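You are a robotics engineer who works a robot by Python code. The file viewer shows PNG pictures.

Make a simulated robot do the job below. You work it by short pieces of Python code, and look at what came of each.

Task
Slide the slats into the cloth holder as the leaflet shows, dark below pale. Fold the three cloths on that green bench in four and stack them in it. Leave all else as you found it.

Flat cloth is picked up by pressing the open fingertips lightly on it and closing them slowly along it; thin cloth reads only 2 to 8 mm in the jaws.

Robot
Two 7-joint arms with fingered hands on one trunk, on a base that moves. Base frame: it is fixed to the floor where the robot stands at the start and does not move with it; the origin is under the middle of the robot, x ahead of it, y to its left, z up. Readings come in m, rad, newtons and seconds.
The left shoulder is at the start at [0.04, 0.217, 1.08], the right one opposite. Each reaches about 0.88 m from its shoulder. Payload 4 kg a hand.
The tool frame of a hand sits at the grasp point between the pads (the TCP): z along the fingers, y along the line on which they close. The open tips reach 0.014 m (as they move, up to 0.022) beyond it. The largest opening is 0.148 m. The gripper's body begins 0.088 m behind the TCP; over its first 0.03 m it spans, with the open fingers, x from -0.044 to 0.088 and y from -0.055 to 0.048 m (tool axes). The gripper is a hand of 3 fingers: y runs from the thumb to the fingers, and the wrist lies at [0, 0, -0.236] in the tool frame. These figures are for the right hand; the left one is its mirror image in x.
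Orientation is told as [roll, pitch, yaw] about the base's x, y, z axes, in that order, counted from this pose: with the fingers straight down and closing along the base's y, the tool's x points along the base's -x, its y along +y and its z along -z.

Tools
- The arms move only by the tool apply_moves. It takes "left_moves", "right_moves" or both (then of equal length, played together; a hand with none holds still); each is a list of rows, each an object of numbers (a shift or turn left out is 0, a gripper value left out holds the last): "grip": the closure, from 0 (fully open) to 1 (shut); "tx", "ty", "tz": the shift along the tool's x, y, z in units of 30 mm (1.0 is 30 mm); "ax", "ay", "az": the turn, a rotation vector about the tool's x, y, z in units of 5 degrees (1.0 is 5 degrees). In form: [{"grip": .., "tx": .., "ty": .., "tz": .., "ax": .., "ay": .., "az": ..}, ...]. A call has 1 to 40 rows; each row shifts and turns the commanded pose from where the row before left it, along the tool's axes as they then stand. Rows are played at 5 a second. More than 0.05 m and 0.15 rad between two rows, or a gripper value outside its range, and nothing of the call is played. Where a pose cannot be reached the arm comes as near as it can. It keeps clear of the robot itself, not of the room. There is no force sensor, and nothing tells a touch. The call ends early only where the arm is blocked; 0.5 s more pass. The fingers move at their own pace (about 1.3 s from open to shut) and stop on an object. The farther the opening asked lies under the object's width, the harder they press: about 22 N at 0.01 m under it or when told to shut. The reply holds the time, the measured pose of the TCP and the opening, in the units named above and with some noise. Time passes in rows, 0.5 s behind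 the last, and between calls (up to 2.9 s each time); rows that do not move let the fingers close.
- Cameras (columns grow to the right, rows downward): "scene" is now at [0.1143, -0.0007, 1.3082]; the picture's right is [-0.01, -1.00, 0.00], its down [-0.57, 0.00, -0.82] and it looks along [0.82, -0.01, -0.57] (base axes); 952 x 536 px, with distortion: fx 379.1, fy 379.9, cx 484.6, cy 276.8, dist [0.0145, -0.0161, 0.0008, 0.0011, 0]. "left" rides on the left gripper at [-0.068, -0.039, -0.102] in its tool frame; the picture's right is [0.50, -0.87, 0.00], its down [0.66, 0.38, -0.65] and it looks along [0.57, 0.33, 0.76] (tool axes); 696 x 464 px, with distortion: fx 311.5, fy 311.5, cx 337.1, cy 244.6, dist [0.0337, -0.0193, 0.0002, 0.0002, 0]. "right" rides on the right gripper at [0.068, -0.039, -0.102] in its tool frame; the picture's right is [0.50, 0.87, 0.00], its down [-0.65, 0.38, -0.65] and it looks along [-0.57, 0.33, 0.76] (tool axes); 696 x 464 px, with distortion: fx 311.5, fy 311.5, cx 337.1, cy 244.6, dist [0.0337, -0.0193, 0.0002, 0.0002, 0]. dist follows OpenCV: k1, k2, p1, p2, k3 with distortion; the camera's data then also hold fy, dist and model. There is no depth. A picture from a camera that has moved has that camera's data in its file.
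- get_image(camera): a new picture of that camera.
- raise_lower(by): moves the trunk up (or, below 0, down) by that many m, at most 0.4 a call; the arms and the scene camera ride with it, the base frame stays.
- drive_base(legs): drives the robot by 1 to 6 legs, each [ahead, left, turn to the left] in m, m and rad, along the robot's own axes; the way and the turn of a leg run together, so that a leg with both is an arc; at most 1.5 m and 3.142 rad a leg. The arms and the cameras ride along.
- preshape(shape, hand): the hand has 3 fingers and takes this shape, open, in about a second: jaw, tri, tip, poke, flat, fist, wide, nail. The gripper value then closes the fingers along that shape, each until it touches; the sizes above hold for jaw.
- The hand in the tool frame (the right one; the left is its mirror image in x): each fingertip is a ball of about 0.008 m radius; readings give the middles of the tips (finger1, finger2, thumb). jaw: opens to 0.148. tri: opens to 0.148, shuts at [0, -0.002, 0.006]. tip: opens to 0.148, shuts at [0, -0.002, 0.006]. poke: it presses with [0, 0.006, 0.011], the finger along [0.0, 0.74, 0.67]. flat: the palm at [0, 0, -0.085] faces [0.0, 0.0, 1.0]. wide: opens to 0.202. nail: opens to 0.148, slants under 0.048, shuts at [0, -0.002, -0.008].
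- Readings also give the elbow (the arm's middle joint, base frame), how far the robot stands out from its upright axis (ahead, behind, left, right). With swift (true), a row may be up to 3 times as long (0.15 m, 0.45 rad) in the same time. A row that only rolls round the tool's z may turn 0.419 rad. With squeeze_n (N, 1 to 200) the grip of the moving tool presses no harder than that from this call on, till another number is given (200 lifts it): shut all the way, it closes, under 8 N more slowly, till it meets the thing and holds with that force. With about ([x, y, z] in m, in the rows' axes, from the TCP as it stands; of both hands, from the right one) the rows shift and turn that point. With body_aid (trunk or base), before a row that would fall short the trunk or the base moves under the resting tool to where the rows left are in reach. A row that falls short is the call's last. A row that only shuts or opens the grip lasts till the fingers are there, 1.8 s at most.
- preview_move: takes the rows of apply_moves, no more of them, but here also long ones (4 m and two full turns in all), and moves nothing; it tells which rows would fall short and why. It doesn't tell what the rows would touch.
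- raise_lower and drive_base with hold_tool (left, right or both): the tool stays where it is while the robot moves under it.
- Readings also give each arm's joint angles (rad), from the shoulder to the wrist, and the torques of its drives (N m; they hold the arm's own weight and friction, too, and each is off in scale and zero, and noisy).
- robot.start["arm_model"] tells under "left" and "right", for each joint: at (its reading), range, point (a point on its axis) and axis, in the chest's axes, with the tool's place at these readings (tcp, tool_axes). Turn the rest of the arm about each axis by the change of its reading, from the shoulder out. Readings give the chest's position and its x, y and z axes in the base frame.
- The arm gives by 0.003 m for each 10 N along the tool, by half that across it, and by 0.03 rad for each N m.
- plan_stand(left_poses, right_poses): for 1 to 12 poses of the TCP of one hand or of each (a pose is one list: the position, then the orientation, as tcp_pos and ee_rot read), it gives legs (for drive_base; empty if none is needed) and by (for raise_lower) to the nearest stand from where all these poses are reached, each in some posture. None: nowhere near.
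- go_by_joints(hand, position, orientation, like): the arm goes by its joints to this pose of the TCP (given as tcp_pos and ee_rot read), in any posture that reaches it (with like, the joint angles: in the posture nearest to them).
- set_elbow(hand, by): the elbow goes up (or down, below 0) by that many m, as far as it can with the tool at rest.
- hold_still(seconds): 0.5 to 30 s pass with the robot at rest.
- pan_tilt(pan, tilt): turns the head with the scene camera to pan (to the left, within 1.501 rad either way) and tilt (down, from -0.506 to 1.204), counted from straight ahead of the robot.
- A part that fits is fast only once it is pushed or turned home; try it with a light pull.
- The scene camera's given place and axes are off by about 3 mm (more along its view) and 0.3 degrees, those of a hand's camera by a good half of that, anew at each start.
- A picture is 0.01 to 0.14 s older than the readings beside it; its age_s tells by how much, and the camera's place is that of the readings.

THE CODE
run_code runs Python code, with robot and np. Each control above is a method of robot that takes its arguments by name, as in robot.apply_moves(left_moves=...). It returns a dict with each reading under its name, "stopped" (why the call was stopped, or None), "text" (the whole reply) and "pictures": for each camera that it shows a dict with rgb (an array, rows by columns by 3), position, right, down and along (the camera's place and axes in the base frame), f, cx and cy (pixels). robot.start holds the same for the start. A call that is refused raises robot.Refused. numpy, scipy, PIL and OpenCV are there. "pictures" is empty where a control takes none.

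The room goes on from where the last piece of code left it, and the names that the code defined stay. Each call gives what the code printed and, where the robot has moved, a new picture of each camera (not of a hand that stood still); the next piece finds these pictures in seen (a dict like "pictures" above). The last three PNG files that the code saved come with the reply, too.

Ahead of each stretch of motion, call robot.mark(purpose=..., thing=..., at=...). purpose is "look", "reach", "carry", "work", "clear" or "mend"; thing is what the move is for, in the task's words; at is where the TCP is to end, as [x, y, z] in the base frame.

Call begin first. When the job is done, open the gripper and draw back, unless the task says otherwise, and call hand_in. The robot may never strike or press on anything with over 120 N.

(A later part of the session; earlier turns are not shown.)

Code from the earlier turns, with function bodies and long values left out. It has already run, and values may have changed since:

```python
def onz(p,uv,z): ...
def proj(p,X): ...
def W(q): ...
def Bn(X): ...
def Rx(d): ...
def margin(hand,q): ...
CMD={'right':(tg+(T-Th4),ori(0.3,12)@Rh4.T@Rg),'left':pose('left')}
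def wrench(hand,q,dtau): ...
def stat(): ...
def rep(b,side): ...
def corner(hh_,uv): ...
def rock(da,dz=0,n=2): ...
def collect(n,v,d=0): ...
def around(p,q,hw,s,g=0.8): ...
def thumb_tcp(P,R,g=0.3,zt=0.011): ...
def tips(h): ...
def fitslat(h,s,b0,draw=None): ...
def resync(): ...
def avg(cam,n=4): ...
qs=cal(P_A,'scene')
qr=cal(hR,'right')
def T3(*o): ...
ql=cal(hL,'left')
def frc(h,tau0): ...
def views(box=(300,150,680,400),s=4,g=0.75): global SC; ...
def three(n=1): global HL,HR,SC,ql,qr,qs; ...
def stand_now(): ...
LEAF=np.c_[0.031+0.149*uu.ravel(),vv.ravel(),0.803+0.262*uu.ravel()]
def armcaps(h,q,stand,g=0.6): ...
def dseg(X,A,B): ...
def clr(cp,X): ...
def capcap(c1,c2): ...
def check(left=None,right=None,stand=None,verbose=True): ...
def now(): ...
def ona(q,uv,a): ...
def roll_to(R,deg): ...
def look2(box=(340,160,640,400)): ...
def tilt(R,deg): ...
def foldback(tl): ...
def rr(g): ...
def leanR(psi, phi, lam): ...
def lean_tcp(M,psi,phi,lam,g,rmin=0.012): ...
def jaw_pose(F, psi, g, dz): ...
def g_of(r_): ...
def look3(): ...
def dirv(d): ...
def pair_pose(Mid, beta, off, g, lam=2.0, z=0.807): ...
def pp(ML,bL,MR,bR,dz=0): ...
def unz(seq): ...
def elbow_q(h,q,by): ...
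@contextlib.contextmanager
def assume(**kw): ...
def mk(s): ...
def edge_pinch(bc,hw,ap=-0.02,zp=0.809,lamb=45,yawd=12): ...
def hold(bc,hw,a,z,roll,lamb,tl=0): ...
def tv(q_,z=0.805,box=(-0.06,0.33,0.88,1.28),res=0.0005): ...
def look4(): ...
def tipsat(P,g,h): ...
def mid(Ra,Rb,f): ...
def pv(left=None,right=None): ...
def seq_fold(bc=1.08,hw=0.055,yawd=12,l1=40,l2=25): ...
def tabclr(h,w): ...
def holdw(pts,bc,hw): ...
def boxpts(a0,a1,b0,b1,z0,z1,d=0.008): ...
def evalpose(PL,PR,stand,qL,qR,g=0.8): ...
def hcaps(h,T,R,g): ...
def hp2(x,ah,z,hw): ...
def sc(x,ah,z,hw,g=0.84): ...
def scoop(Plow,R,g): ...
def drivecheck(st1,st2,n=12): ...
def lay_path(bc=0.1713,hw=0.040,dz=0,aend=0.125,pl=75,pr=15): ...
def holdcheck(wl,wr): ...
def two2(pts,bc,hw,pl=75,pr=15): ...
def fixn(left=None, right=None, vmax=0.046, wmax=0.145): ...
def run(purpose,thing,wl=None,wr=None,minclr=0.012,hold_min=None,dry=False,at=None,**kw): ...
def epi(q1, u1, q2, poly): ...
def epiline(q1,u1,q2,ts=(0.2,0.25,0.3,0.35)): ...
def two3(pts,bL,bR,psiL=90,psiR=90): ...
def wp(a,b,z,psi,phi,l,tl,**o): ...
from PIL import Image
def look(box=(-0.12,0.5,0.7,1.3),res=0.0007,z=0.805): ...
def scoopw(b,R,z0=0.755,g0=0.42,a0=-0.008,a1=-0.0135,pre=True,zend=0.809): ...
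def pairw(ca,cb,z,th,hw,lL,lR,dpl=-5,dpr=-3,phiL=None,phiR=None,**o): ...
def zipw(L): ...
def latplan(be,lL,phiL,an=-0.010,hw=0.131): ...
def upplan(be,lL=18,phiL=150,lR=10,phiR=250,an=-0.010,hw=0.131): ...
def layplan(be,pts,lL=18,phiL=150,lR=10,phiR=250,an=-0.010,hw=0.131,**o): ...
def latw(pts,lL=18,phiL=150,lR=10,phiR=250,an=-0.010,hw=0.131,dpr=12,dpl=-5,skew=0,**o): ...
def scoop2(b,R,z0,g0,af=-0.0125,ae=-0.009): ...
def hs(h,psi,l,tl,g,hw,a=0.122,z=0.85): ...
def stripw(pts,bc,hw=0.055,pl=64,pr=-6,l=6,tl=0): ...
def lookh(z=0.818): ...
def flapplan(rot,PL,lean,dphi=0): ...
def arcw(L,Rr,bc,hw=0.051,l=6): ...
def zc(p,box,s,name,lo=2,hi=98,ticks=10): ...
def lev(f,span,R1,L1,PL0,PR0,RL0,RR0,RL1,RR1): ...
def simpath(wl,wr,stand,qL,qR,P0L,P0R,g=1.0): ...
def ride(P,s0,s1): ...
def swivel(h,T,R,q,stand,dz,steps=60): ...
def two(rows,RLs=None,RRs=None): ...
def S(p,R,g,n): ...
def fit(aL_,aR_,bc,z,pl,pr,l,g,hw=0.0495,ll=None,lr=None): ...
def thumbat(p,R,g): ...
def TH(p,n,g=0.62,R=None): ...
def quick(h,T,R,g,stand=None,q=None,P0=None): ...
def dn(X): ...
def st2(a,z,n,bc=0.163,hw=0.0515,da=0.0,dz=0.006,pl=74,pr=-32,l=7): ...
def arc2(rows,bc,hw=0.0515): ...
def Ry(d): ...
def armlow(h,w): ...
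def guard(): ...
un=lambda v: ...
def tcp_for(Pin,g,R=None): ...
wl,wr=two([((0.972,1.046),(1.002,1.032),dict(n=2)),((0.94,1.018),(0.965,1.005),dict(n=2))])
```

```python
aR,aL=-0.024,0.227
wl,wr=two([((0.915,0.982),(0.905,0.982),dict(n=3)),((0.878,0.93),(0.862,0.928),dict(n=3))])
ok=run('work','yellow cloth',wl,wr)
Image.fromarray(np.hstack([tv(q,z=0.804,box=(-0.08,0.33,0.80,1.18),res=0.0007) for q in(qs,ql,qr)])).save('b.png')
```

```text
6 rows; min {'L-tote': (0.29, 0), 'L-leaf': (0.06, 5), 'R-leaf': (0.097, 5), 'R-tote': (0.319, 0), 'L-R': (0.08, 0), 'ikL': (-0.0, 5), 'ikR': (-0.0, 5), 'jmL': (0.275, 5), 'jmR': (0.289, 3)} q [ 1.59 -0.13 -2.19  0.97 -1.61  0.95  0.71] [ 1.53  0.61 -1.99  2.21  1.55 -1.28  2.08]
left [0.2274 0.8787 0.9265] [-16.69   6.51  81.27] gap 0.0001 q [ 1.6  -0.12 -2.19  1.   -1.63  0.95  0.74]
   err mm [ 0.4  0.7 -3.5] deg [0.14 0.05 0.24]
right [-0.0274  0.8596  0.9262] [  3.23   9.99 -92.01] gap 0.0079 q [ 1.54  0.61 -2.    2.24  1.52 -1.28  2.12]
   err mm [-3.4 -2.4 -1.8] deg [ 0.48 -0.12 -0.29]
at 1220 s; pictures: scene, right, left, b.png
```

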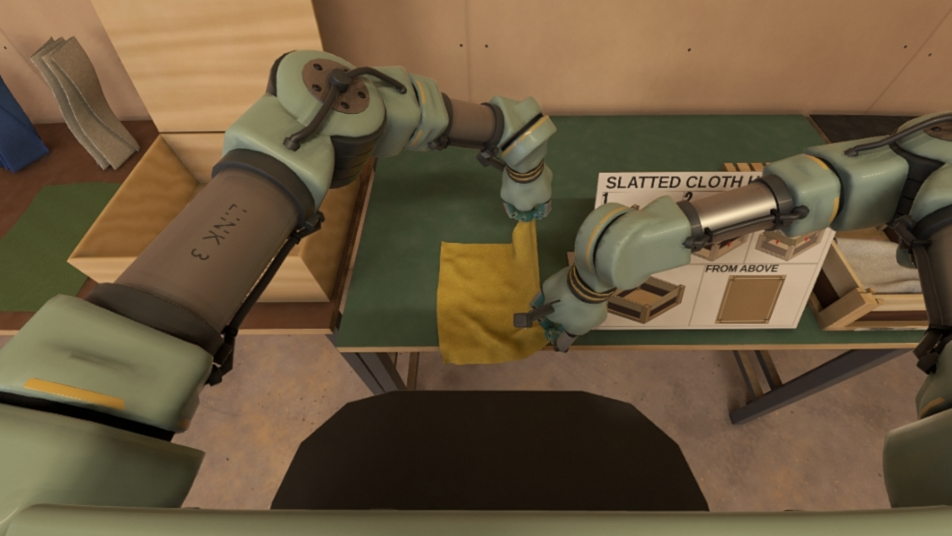

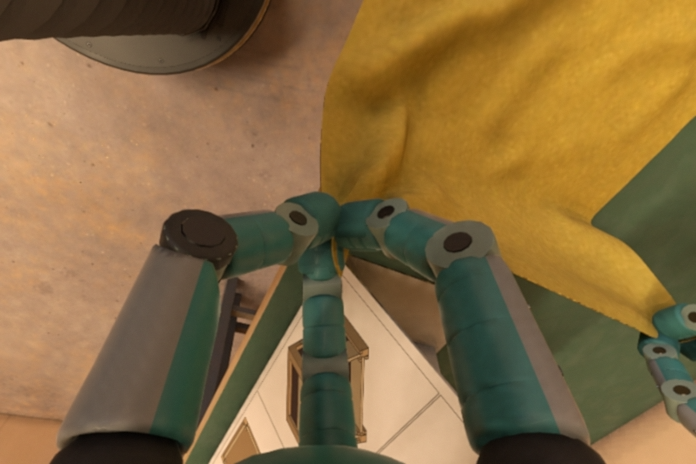

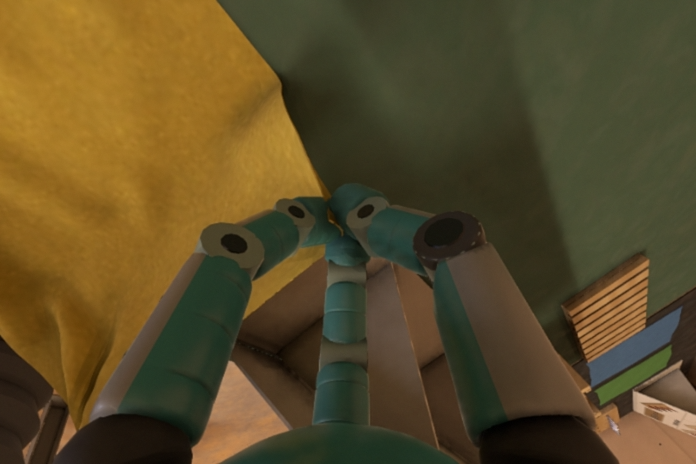

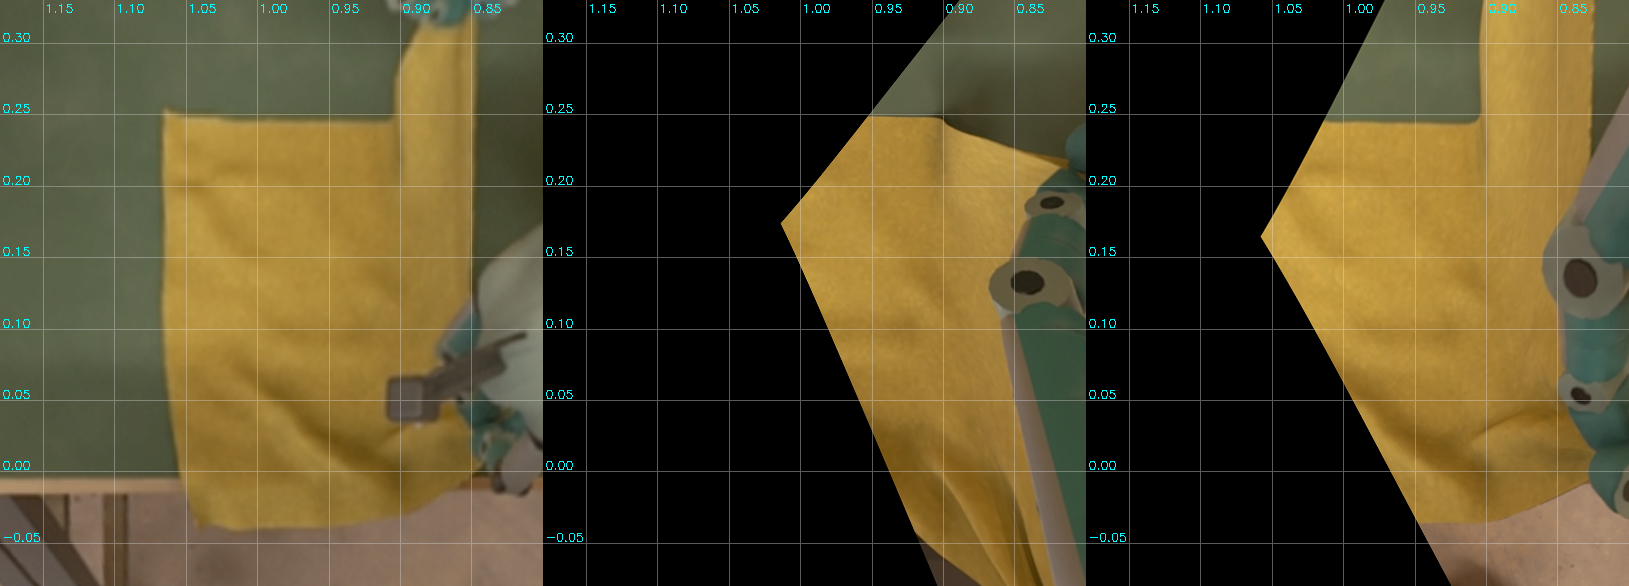

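```python
RLf=leanR(85,115,22);RRf=leanR(-88,95,18)
rows=[((0.228,0.938,0.924),(-0.023,0.915,0.922),0.3,3),((0.230,0.977,0.890),(-0.021,0.952,0.888),0.6,2),((0.232,1.012,0.858),(-0.020,0.985,0.857),0.85,2),((0.233,1.036,0.838),(-0.019,1.008,0.838),1,2),((0.233,1.050,0.828),(-0.019,1.022,0.828),1,2)]
RLc,RRc=CMD['left'][1],CMD['right'][1]
wl=[(np.array(l),mid(RLc,RLf,f),dict(n=n)) for l,r,f,n in rows];wr=[(np.array(r),mid(RRc,RRf,f),dict(n=n)) for l,r,f,n in rows]
print(armlow('left',wl).min(),armlow('right',wr).min())
ok=run('work','yellow cloth',wl,wr)
Image.fromarray(np.hstack([tv(q,z=0.806,box=(-0.08,0.33,0.82,1.16),res=0.0007) for q in(qs,ql,qr)])).save('b.png')
```

```text
-0.005 -0.0
11 rows; min {'L-tote': (0.107, 10), 'L-leaf': (0.082, 0), 'R-leaf': (0.103, 0), 'R-tote': (0.183, 10), 'L-R': (0.058, 10), 'ikL': (-0.0, 10), 'ikR': (-0.0, 10), 'jmL': (0.341, 0), 'jmR': (0.154, 10)} q [ 1.33  0.28 -2.01  0.93 -1.4   0.82  0.19] [ 1.38 -0.25 -2.16  1.4   1.96 -1.57  2.15]
left [0.2321 1.0512 0.8268] [-11.27  18.67  83.35] gap 0.0001 q [ 1.34  0.29 -2.01  0.96 -1.43  0.81  0.23]
   err mm [-0.9  1.2 -1.2] deg [0.27 0.11 0.21]
right [-0.0201  1.0223  0.8292] [  0.83 -17.67 -88.18] gap 0.0079 q [ 1.36 -0.21 -2.1   1.43  1.92 -1.65  2.2 ]
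   err mm [-1.1  0.3  1.2] deg [ 0.3   0.15 -0.07]
at 1223 s; pictures: scene, right, left, b.png
```

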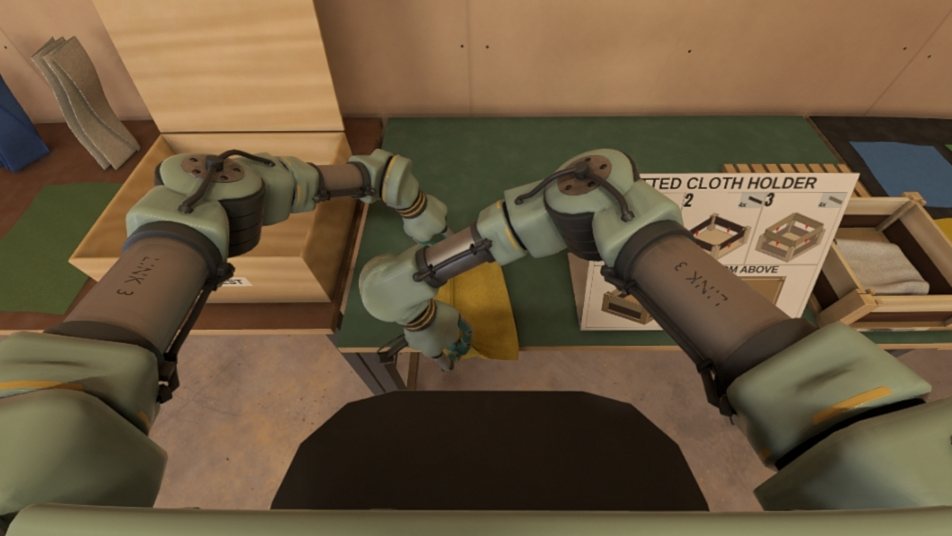

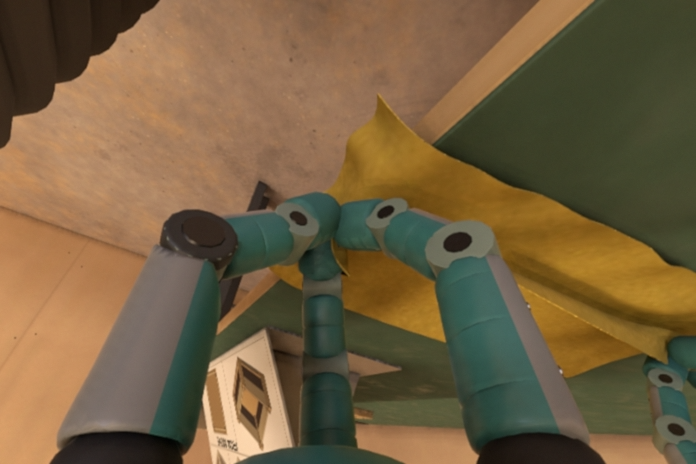

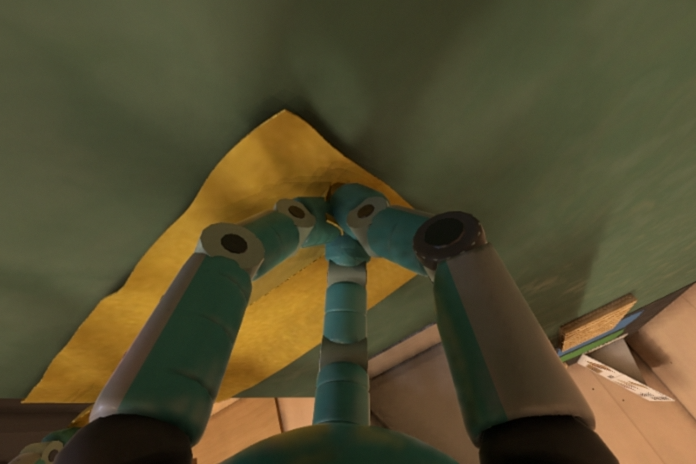

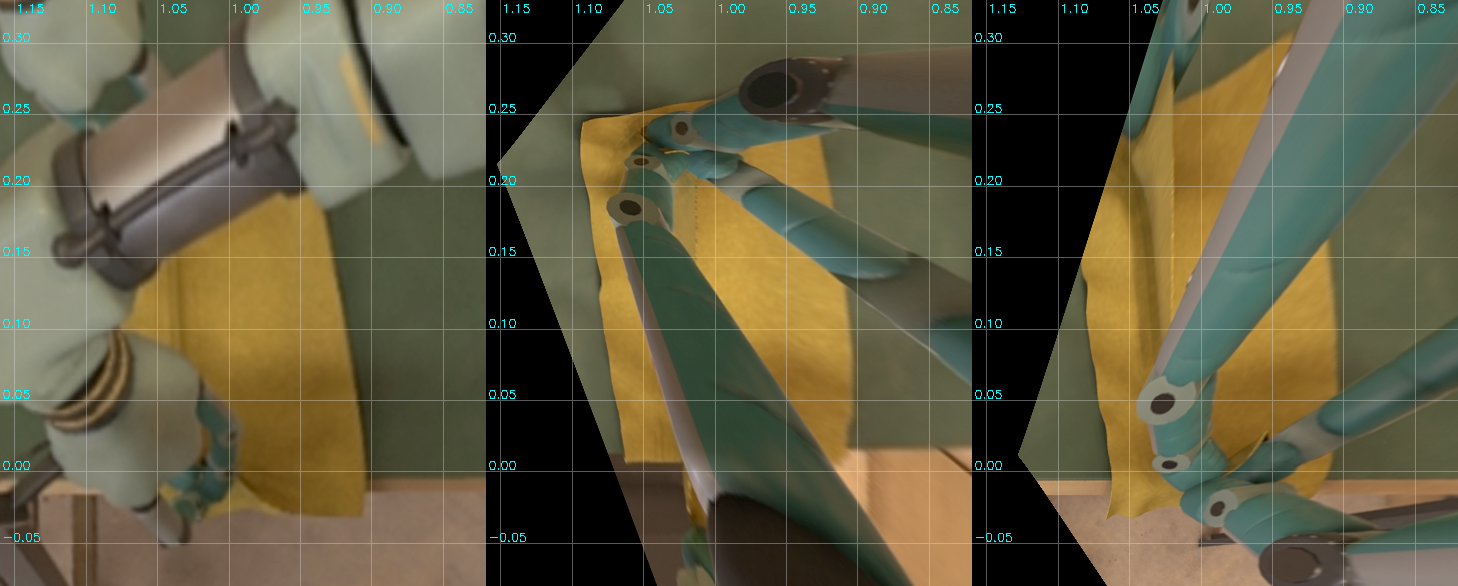

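```python
wl=[(np.array([0.2325,1.056,0.850]),RLf,dict(n=1)),(np.array([0.232,1.066,0.872]),RLf,dict(n=2))]
wr=[(np.array([-0.019,1.026,0.850]),RRf,dict(n=1)),(np.array([-0.0185,1.036,0.872]),RRf,dict(n=2))]
ok=run('work','yellow cloth',wl,wr)
Image.fromarray(np.hstack([tv(q,z=0.806,box=(-0.08,0.33,0.82,1.16),res=0.0007) for q in(qs,ql,qr)])).save('b.png')
```

```text
3 rows; min {'L-tote': (0.091, 2), 'L-leaf': (0.252, 0), 'R-leaf': (0.181, 0), 'R-tote': (0.188, 2), 'L-R': (0.064, 0), 'ikL': (-0.0, 1), 'ikR': (-0.0, 0), 'jmL': (0.545, 2), 'jmR': (0.163, 2)} q [ 1.42  0.36 -2.02  1.08 -1.44  0.85  0.27] [ 1.43 -0.24 -2.06  1.45  2.03 -1.7   2.21]
left [0.2325 1.0666 0.8708] [-11.2   18.68  83.24] gap 0.0001 q [ 1.44  0.37 -2.03  1.11 -1.46  0.84  0.3 ]
   err mm [ 0.5  0.6 -1.2] deg [0.27 0.18 0.08]
right [-0.0194  1.0367  0.8731] [  0.86 -17.51 -88.09] gap 0.0079 q [ 1.45 -0.24 -2.06  1.48  2.03 -1.69  2.23]
   err mm [-0.9  0.7  1.1] deg [0.46 0.12 0.03]
at 1226 s; pictures: scene, right, left, b.png
```

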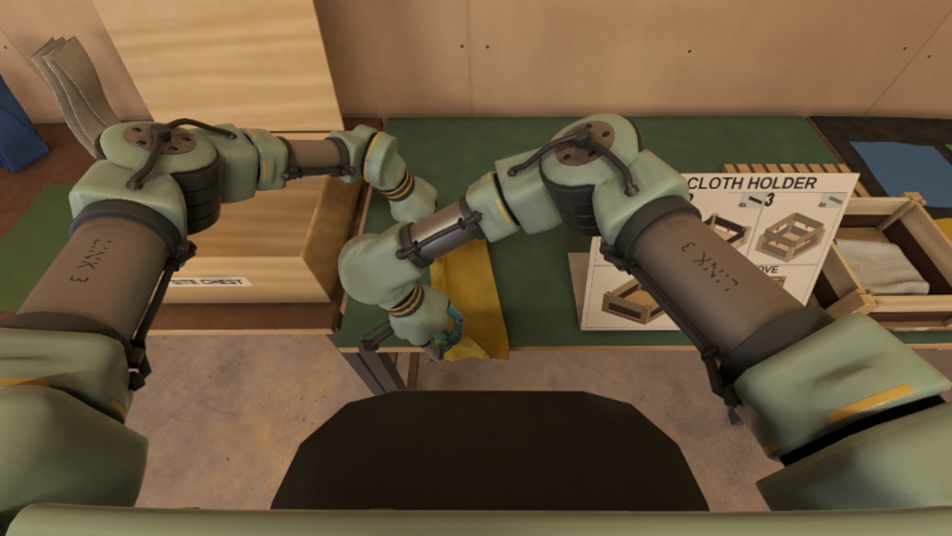

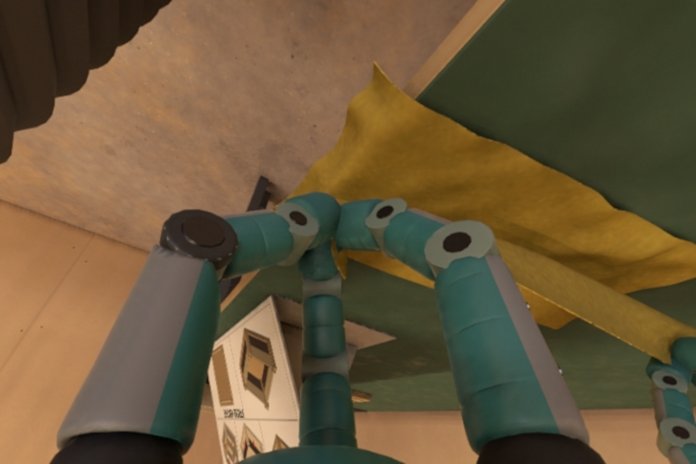

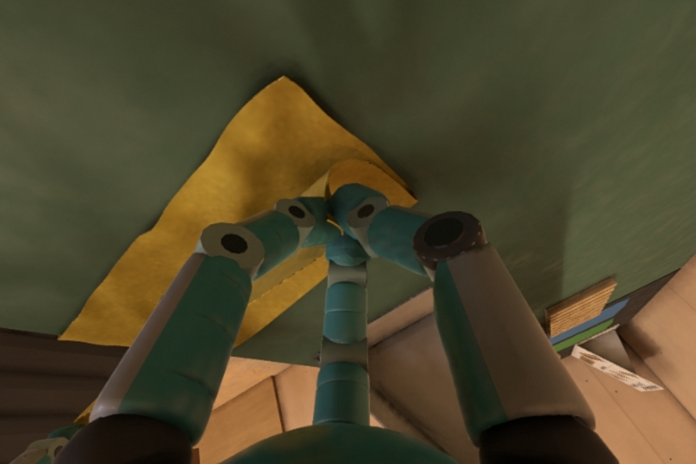

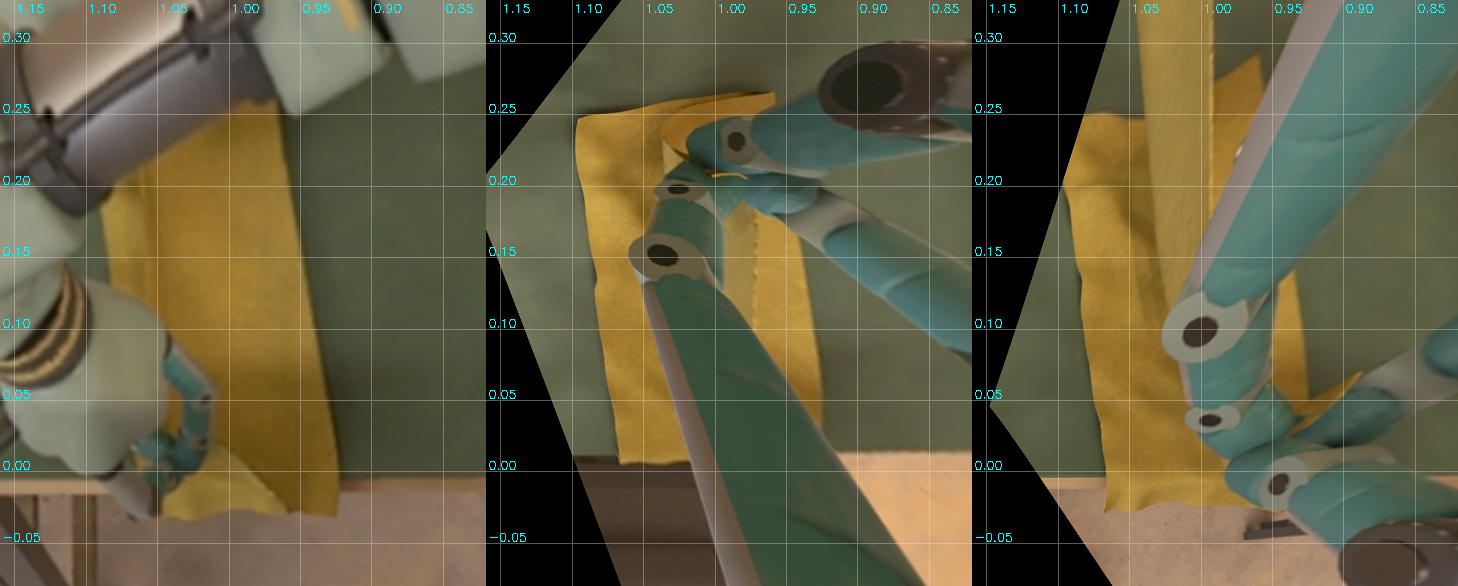

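```python
wl=[(np.array([0.232,1.060,0.846]),RLf,dict(n=2)),(np.array([0.2315,1.077,0.828]),RLf,dict(n=2))]
wr=[(np.array([-0.0185,1.034,0.846]),RRf,dict(n=2)),(np.array([-0.018,1.046,0.827]),RRf,dict(n=2))]
ok=run('work','yellow cloth',wl,wr)
Image.fromarray(np.hstack([tv(q,z=0.806,box=(-0.08,0.33,0.82,1.16),res=0.0007) for q in(qs,ql,qr)])).save('b.png')
```

```text
4 rows; min {'L-tote': (0.08, 3), 'L-leaf': (0.256, 1), 'R-leaf': (0.184, 1), 'R-tote': (0.164, 3), 'L-R': (0.057, 3), 'ikL': (-0.0, 0), 'ikR': (-0.0, 0), 'jmL': (0.552, 0), 'jmR': (0.122, 3)} q [ 1.32  0.34 -1.99  0.96 -1.41  0.82  0.17] [ 1.32 -0.28 -2.1   1.31  1.95 -1.66  2.15]
left [0.2322 1.0779 0.8258] [-11.32  18.66  83.33] gap 0.0001 q [ 1.34  0.35 -2.    0.99 -1.43  0.81  0.19]
   err mm [ 0.7  0.9 -2.2] deg [0.28 0.07 0.21]
right [-0.0182  1.0466  0.827 ] [  0.9  -17.65 -88.13] gap 0.0079 q [ 1.32 -0.26 -2.06  1.34  1.93 -1.7   2.17]
   err mm [-0.2  0.6 -0. ] deg [0.32 0.08 0.  ]
at 1228 s; pictures: scene, right, left, b.png
```

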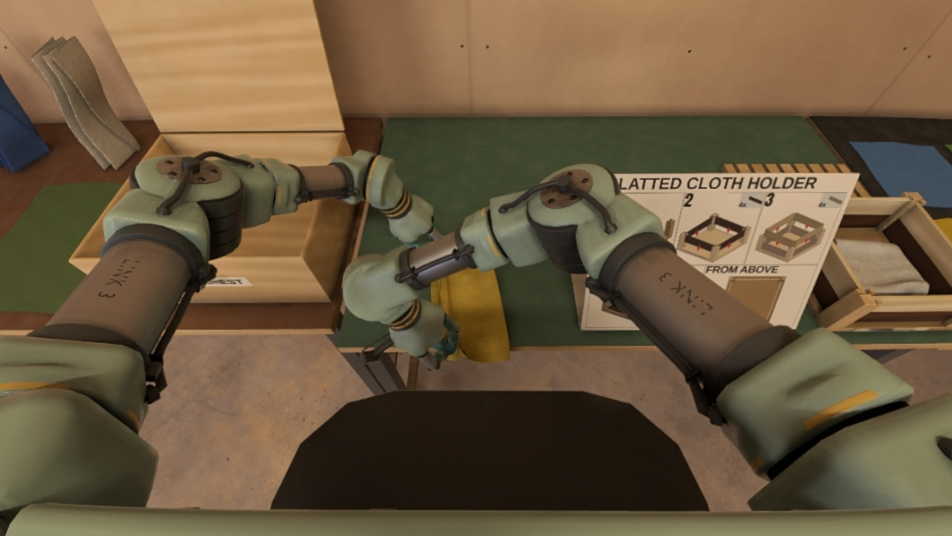

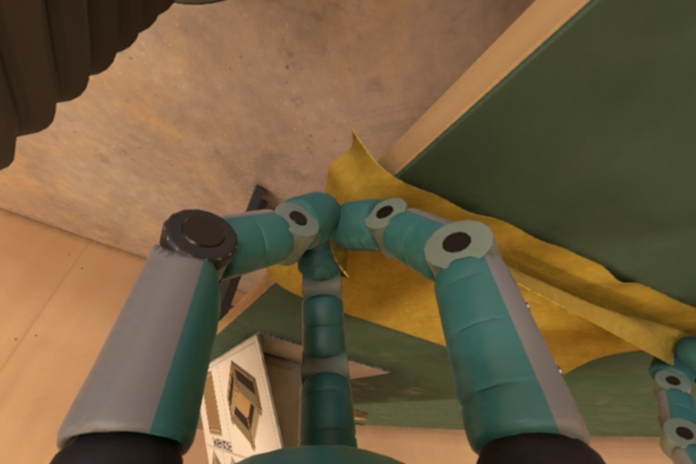

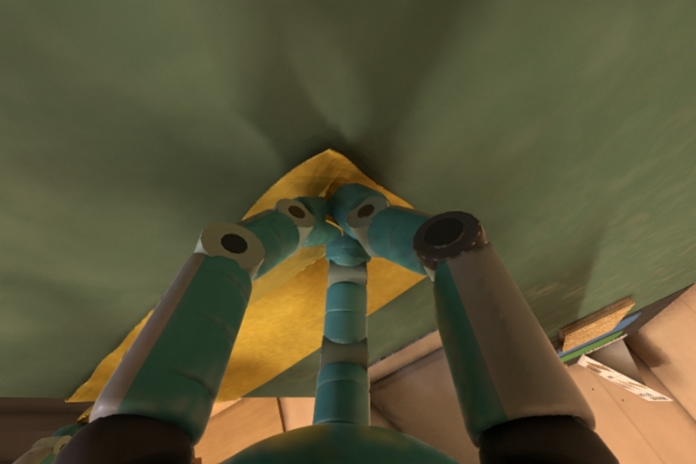

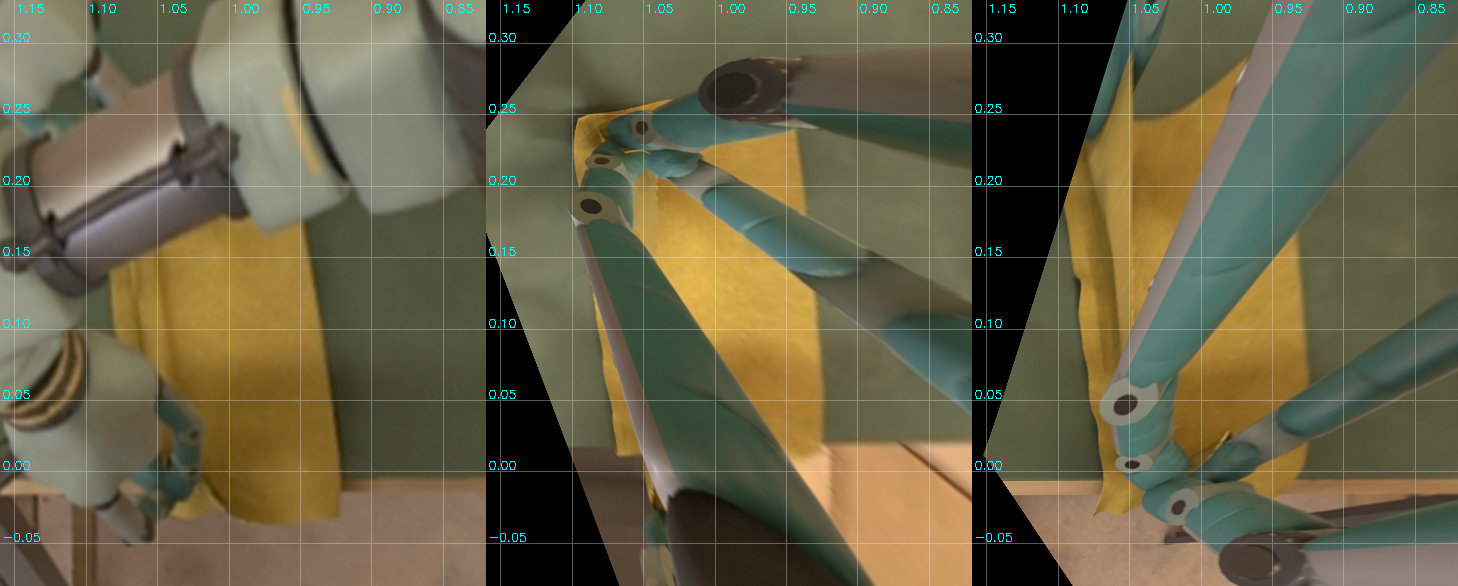

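```python
PL,PR=CMD['left'][0],CMD['right'][0]
wl=[(PL+[0,0,0.002],RLf,dict(n=2,g=0.74)),(None,None,dict(n=2,g=0.74)),(PL+[0,0.014,0.012],RLf,dict(n=2,g=0.72)),(np.array([0.215,1.10,0.93]),leanR(75,110,14),dict(n=3,g=0.62))]
wr=[(PR+[0,0,0.002],RRf,dict(n=2,g=0.72)),(None,None,dict(n=2,g=0.72)),(PR+[-0.002,0.02,0.012],RRf,dict(n=2,g=0.70)),(np.array([-0.045,1.05,0.925]),leanR(-70,200,6),dict(n=3,g=0.6))]
ok=run('clear','yellow cloth',wl,wr)
Image.fromarray(np.hstack([tv(q,z=0.806,box=(-0.08,0.33,0.82,1.16),res=0.0007) for q in(qs,ql,qr)])).save('b.png')
```

```text
10 rows; min {'L-tote': (0.066, 5), 'L-leaf': (0.271, 1), 'R-leaf': (0.174, 8), 'R-tote': (0.157, 5), 'L-R': (0.052, 5), 'ikL': (-0.0, 0), 'ikR': (-0.0, 0), 'jmL': (0.469, 9), 'jmR': (0.084, 5)} q [ 1.59  0.41 -2.1   1.21 -1.48  1.04  0.12] [ 1.46 -0.02 -1.88  1.9   1.72 -1.58  2.1 ]
left [0.2152 1.0998 0.9287] [-7.86 11.49 74.5 ] gap 0.0549 q [ 1.62  0.41 -2.13  1.23 -1.46  1.02  0.14]
   err mm [ 0.2 -0.2 -1.3] deg [0.01 0.28 0.26]
right [-0.0478  1.0525  0.9269] [  6.33   0.06 -70.09] gap 0.0592 q [ 1.47 -0.02 -1.87  1.92  1.72 -1.59  2.13]
   err mm [-2.8  2.5  1.9] deg [ 0.17 -0.29 -0.09]
at 1231 s; pictures: scene, right, left, b.png
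```

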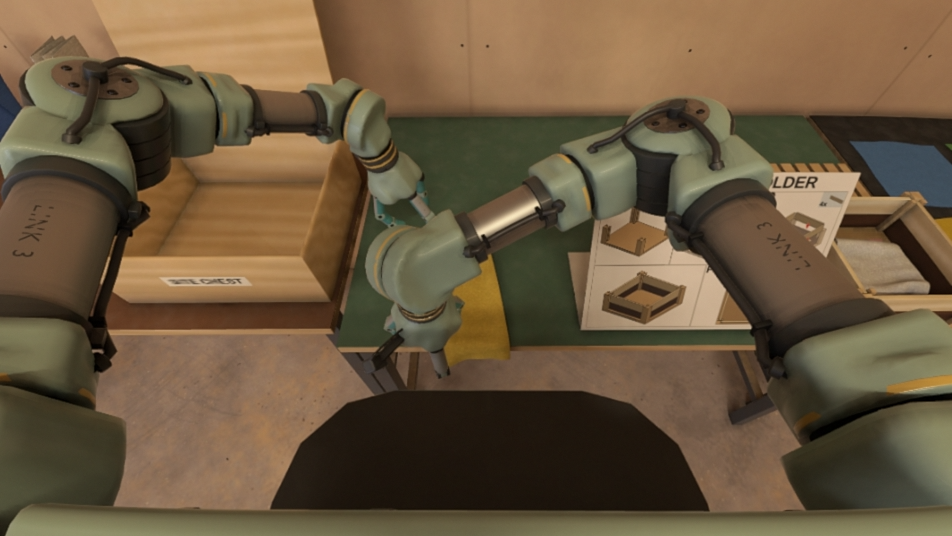

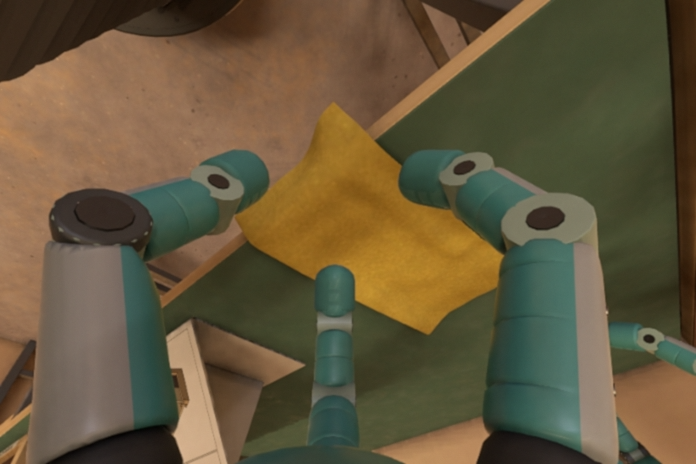

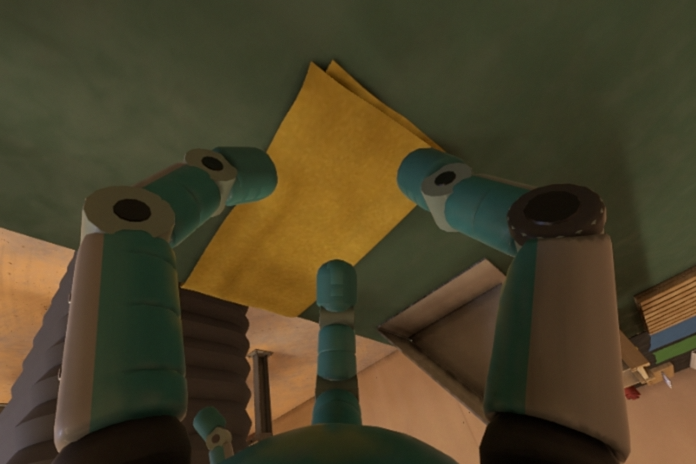

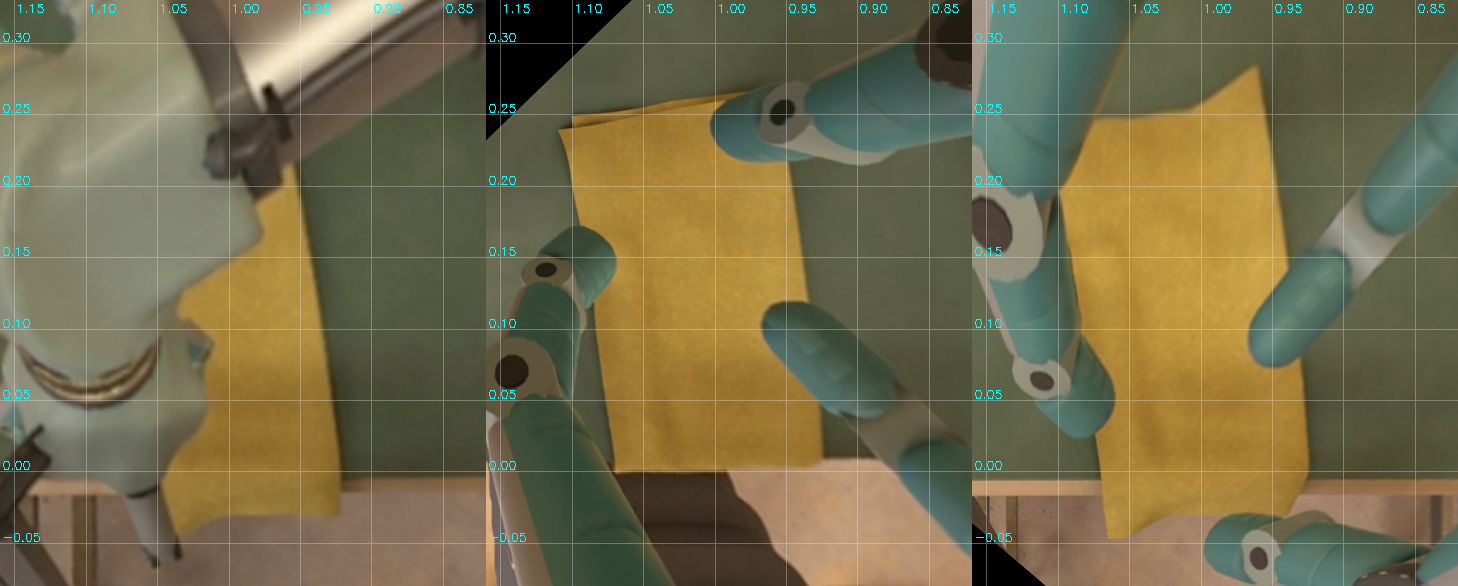

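```python
three(4)
zc(HR,(220,85,420,275),5.2,'c.png');zc(SC,(425,320,525,375),10,'a.png');zc(HL,(165,255,335,335),6,'b.png')
```

```text
at 1231 s; pictures: c.png, a.png, b.png
```

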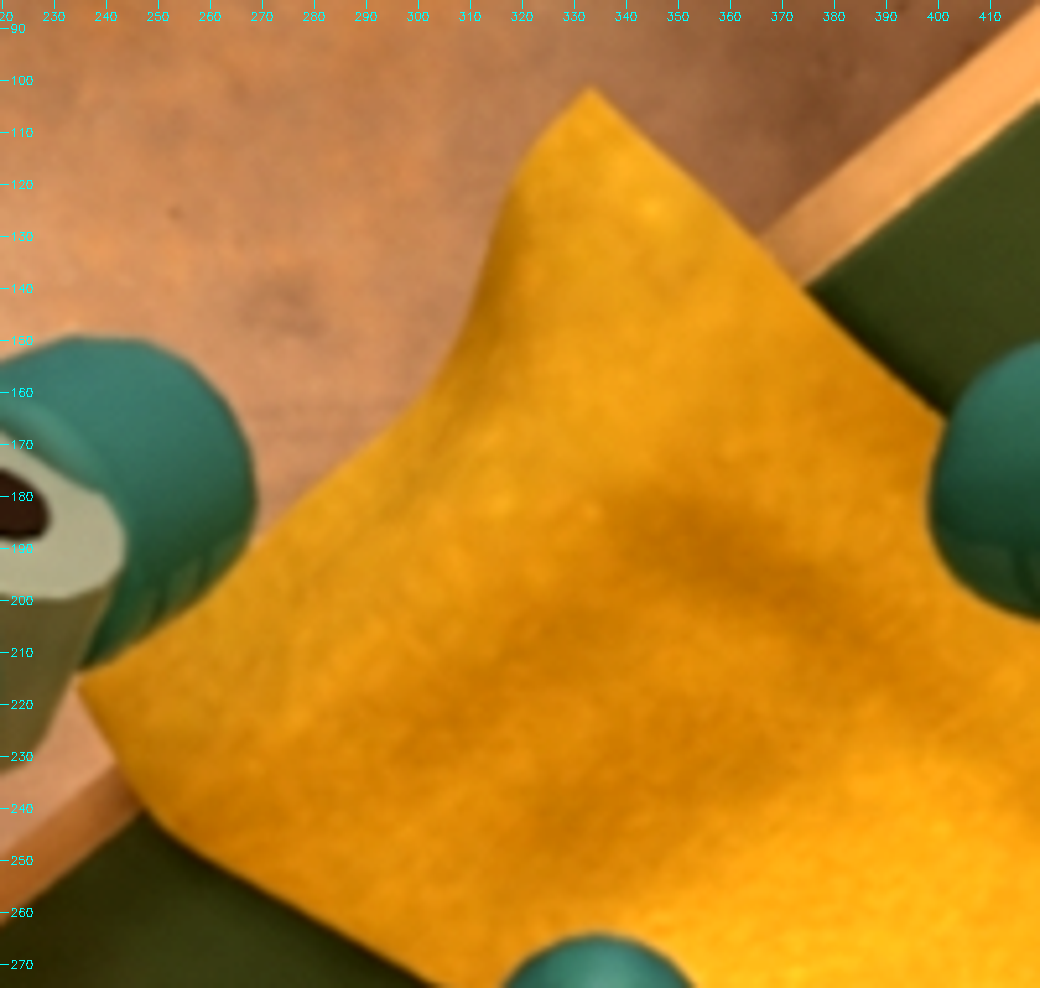

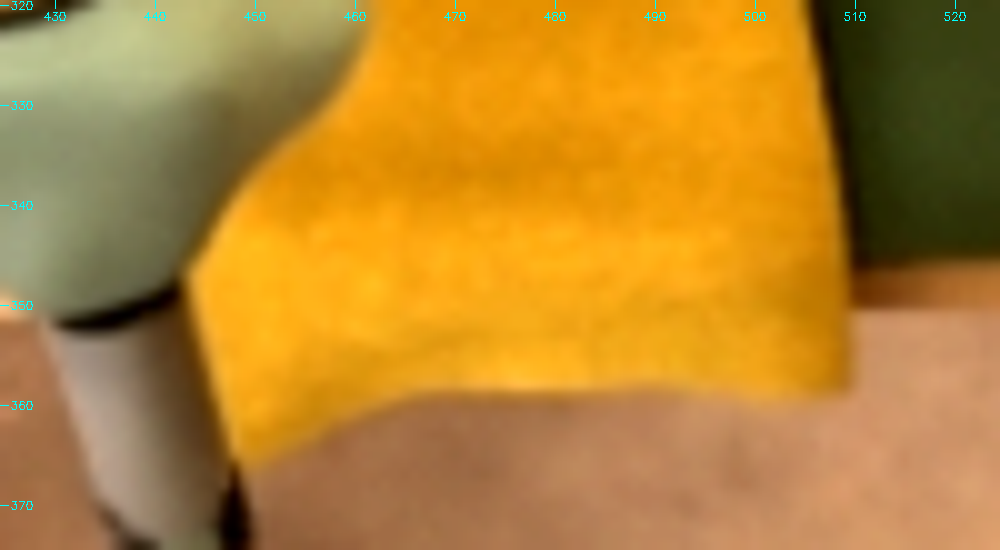

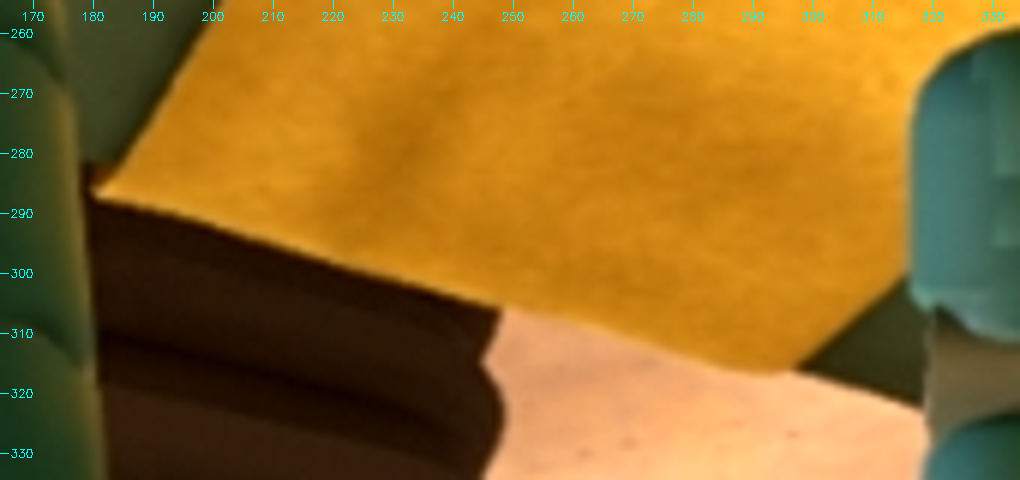

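```python
polyS=[(435,368),(449,366.5),(458,362),(466,359),(480,358.5),(490,358),(502,360),(509.5,359)]
for u in [(333,101.5),(325,110),(316,124),(309,148),(298,164),(280,178),(270,188),(234,216)]:
    X,d=epi(qr,u,qs,polyS);print(u,X,d,proj(qs,W(X)).round(1))
print(T3((qr,(234,216)),(qs,(509.5,359))))
print(Bn(onz(qr,(374,140),0.801)).round(4),Bn(onz(qr,(247,240.5),0.801)).round(4),Bn(onz(qs,(512,345.5),0.801)).round(4))
```

```text
(333, 101.5) [-0.039   1.0608  0.7816] 0.0 [436.5 367.9]
(325, 110) [-0.0395  1.053   0.785 ] 0.0 [440.4 367.5]
(316, 124) [-0.0304  1.0367  0.768 ] 0.1 [449.9 366.1]
(309, 148) [-0.0142  1.014   0.7555] 0.0 [462.1 360.5]
(298, 164) [0.0302 0.9566 0.6571] 0.1 [490.  357.9]
(280, 178) [-0.0276  0.9925  0.7984] 0.0 [472.1 358.8]
(270, 188) [-0.016   0.9654  0.7721] 0.0 [486.4 358.2]
(234, 216) [-0.0219  0.9227  0.7819] 0.0 [508.5 359.1]
(array([-0.0207,  0.9206,  0.7792]), [array([0.1, 0.1]), array([0. , 0.1])])
[-0.0033  1.0693  0.801 ] [-0.0031  0.9217  0.801 ] [-0.002   0.9163  0.801 ]
at 1231 s; pictures: none, as the robot has not moved
```

```python
RLs=leanR(64,94,50);RRs=leanR(-6,264,50)
bL,bR=1.048,0.939
wl=[(np.array([0.11,1.115,0.935]),leanR(70,100,18),dict(n=3,g=0.52)),(np.array([-0.03,1.115,0.90]),leanR(66,96,32),dict(n=4,g=0.45)),(np.array([-0.055,1.095,0.84]),leanR(64,94,46),dict(n=2,g=0.42)),S((-0.03,1.105,0.772),RLs,0.42,2),S((-0.0135,1.098,0.768),RLs,0.42,2)]
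wr=[(np.array([-0.07,0.975,0.905]),leanR(-48,250,18),dict(n=3,g=0.52)),(np.array([-0.085,0.925,0.865]),leanR(-22,262,36),dict(n=4,g=0.42)),(np.array([-0.08,0.92,0.825]),leanR(-10,264,46),dict(n=2,g=0.36)),S((-0.066,bR-0.045,0.762),RRs,0.33,2),S((-0.062,bR-0.045,0.756),RRs,0.33,2)]
fixn(wl,wr)
print(tabclr('left',wl),tabclr('right',wr));print(armlow('left',wl),armlow('right',wr))
run('reach','yellow cloth',wl,wr,dry=True)
```

```text
[0.107 0.107 0.107 0.107 0.095 0.084 0.072 0.068 0.048 0.046 0.033 0.022 0.014 0.005] [0.108 0.103 0.099 0.095 0.087 0.079 0.073 0.068 0.053 0.039 0.03  0.021 0.018 0.014]
[0.103 0.103 0.104 0.105 0.094 0.083 0.073 0.069 0.048 0.041 0.025 0.012 0.009 0.001] [0.104 0.1   0.096 0.092 0.085 0.079 0.073 0.069 0.055 0.043 0.033 0.023 0.019 0.016]
14 rows; min {'L-tote': (0.061, 6), 'L-leaf': (0.257, 13), 'R-leaf': (0.079, 13), 'R-tote': (0.238, 0), 'L-R': (0.081, 13), 'ikL': (-0.0, 10), 'ikR': (-0.0, 6), 'jmL': (0.034, 9), 'jmR': (0.224, 5)} q [ 1.38  0.65 -2.53  1.74 -2.12 -0.33  1.19] [ 1.03  0.73 -2.04  1.89  0.68 -0.15  0.23]
dry ok
at 1231 s; pictures: scene
```

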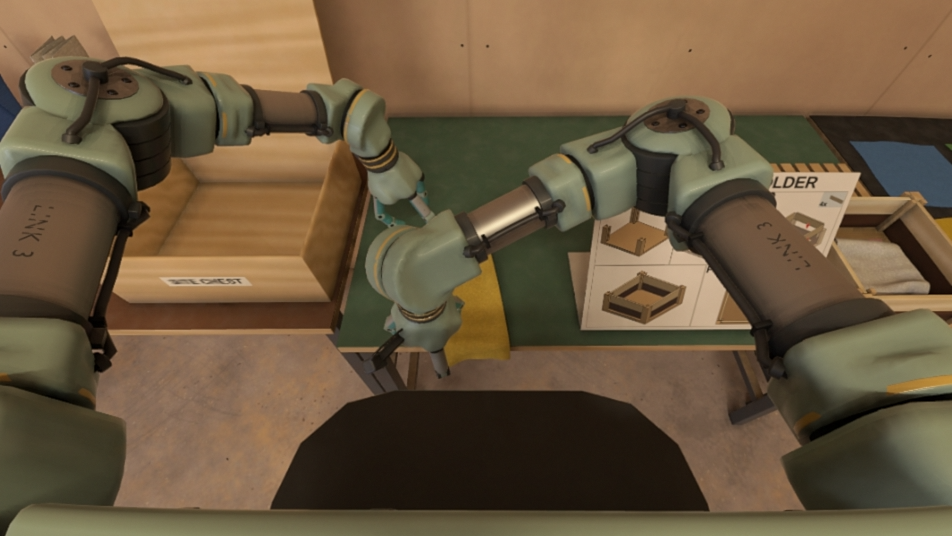

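```python
ok=run('reach','yellow cloth',wl,wr,at=wl[-1][0])
print(tips('left').round(4),tips('right').round(4))
zc(HL,(180,60,520,330),3.2,'b.png');zc(HR,(180,60,520,330),3.2,'c.png');zc(SC,(380,290,560,400),6,'a.png')
```

```text
14 rows; min {'L-tote': (0.061, 6), 'L-leaf': (0.257, 13), 'R-leaf': (0.079, 13), 'R-tote': (0.238, 0), 'L-R': (0.081, 13), 'ikL': (-0.0, 10), 'ikR': (-0.0, 6), 'jmL': (0.034, 9), 'jmR': (0.224, 5)} q [ 1.38  0.65 -2.53  1.74 -2.12 -0.33  1.19] [ 1.03  0.73 -2.04  1.89  0.68 -0.15  0.23]
left [-0.0118  1.0724  0.8112] [-30.7   41.27  52.07] gap 0.0852 q [ 0.96  0.87 -1.81  1.75 -1.2   0.38 -0.36]
   err mm [-0.2  2.5  0.3] deg [ 0.27 -0.12 -0.06]
right [-0.0605  0.9254  0.8026] [50.15 -0.1  -5.98] gap 0.0979 q [ 1.03  0.73 -2.04  1.9   0.63 -0.16  0.27]
   err mm [-1.9 -0.8 -1.4] deg [ 0.13 -0.12  0.02]
[[-0.013   1.1007  0.7691]
 [-0.054   1.0479  0.8265]
 [ 0.0336  1.055   0.8261]] [[-0.107   0.9528  0.8204]
 [-0.0098  0.9436  0.821 ]
 [-0.0635  0.8938  0.7549]]
at 1235 s; pictures: scene, right, left, b.png, c.png, a.png
```

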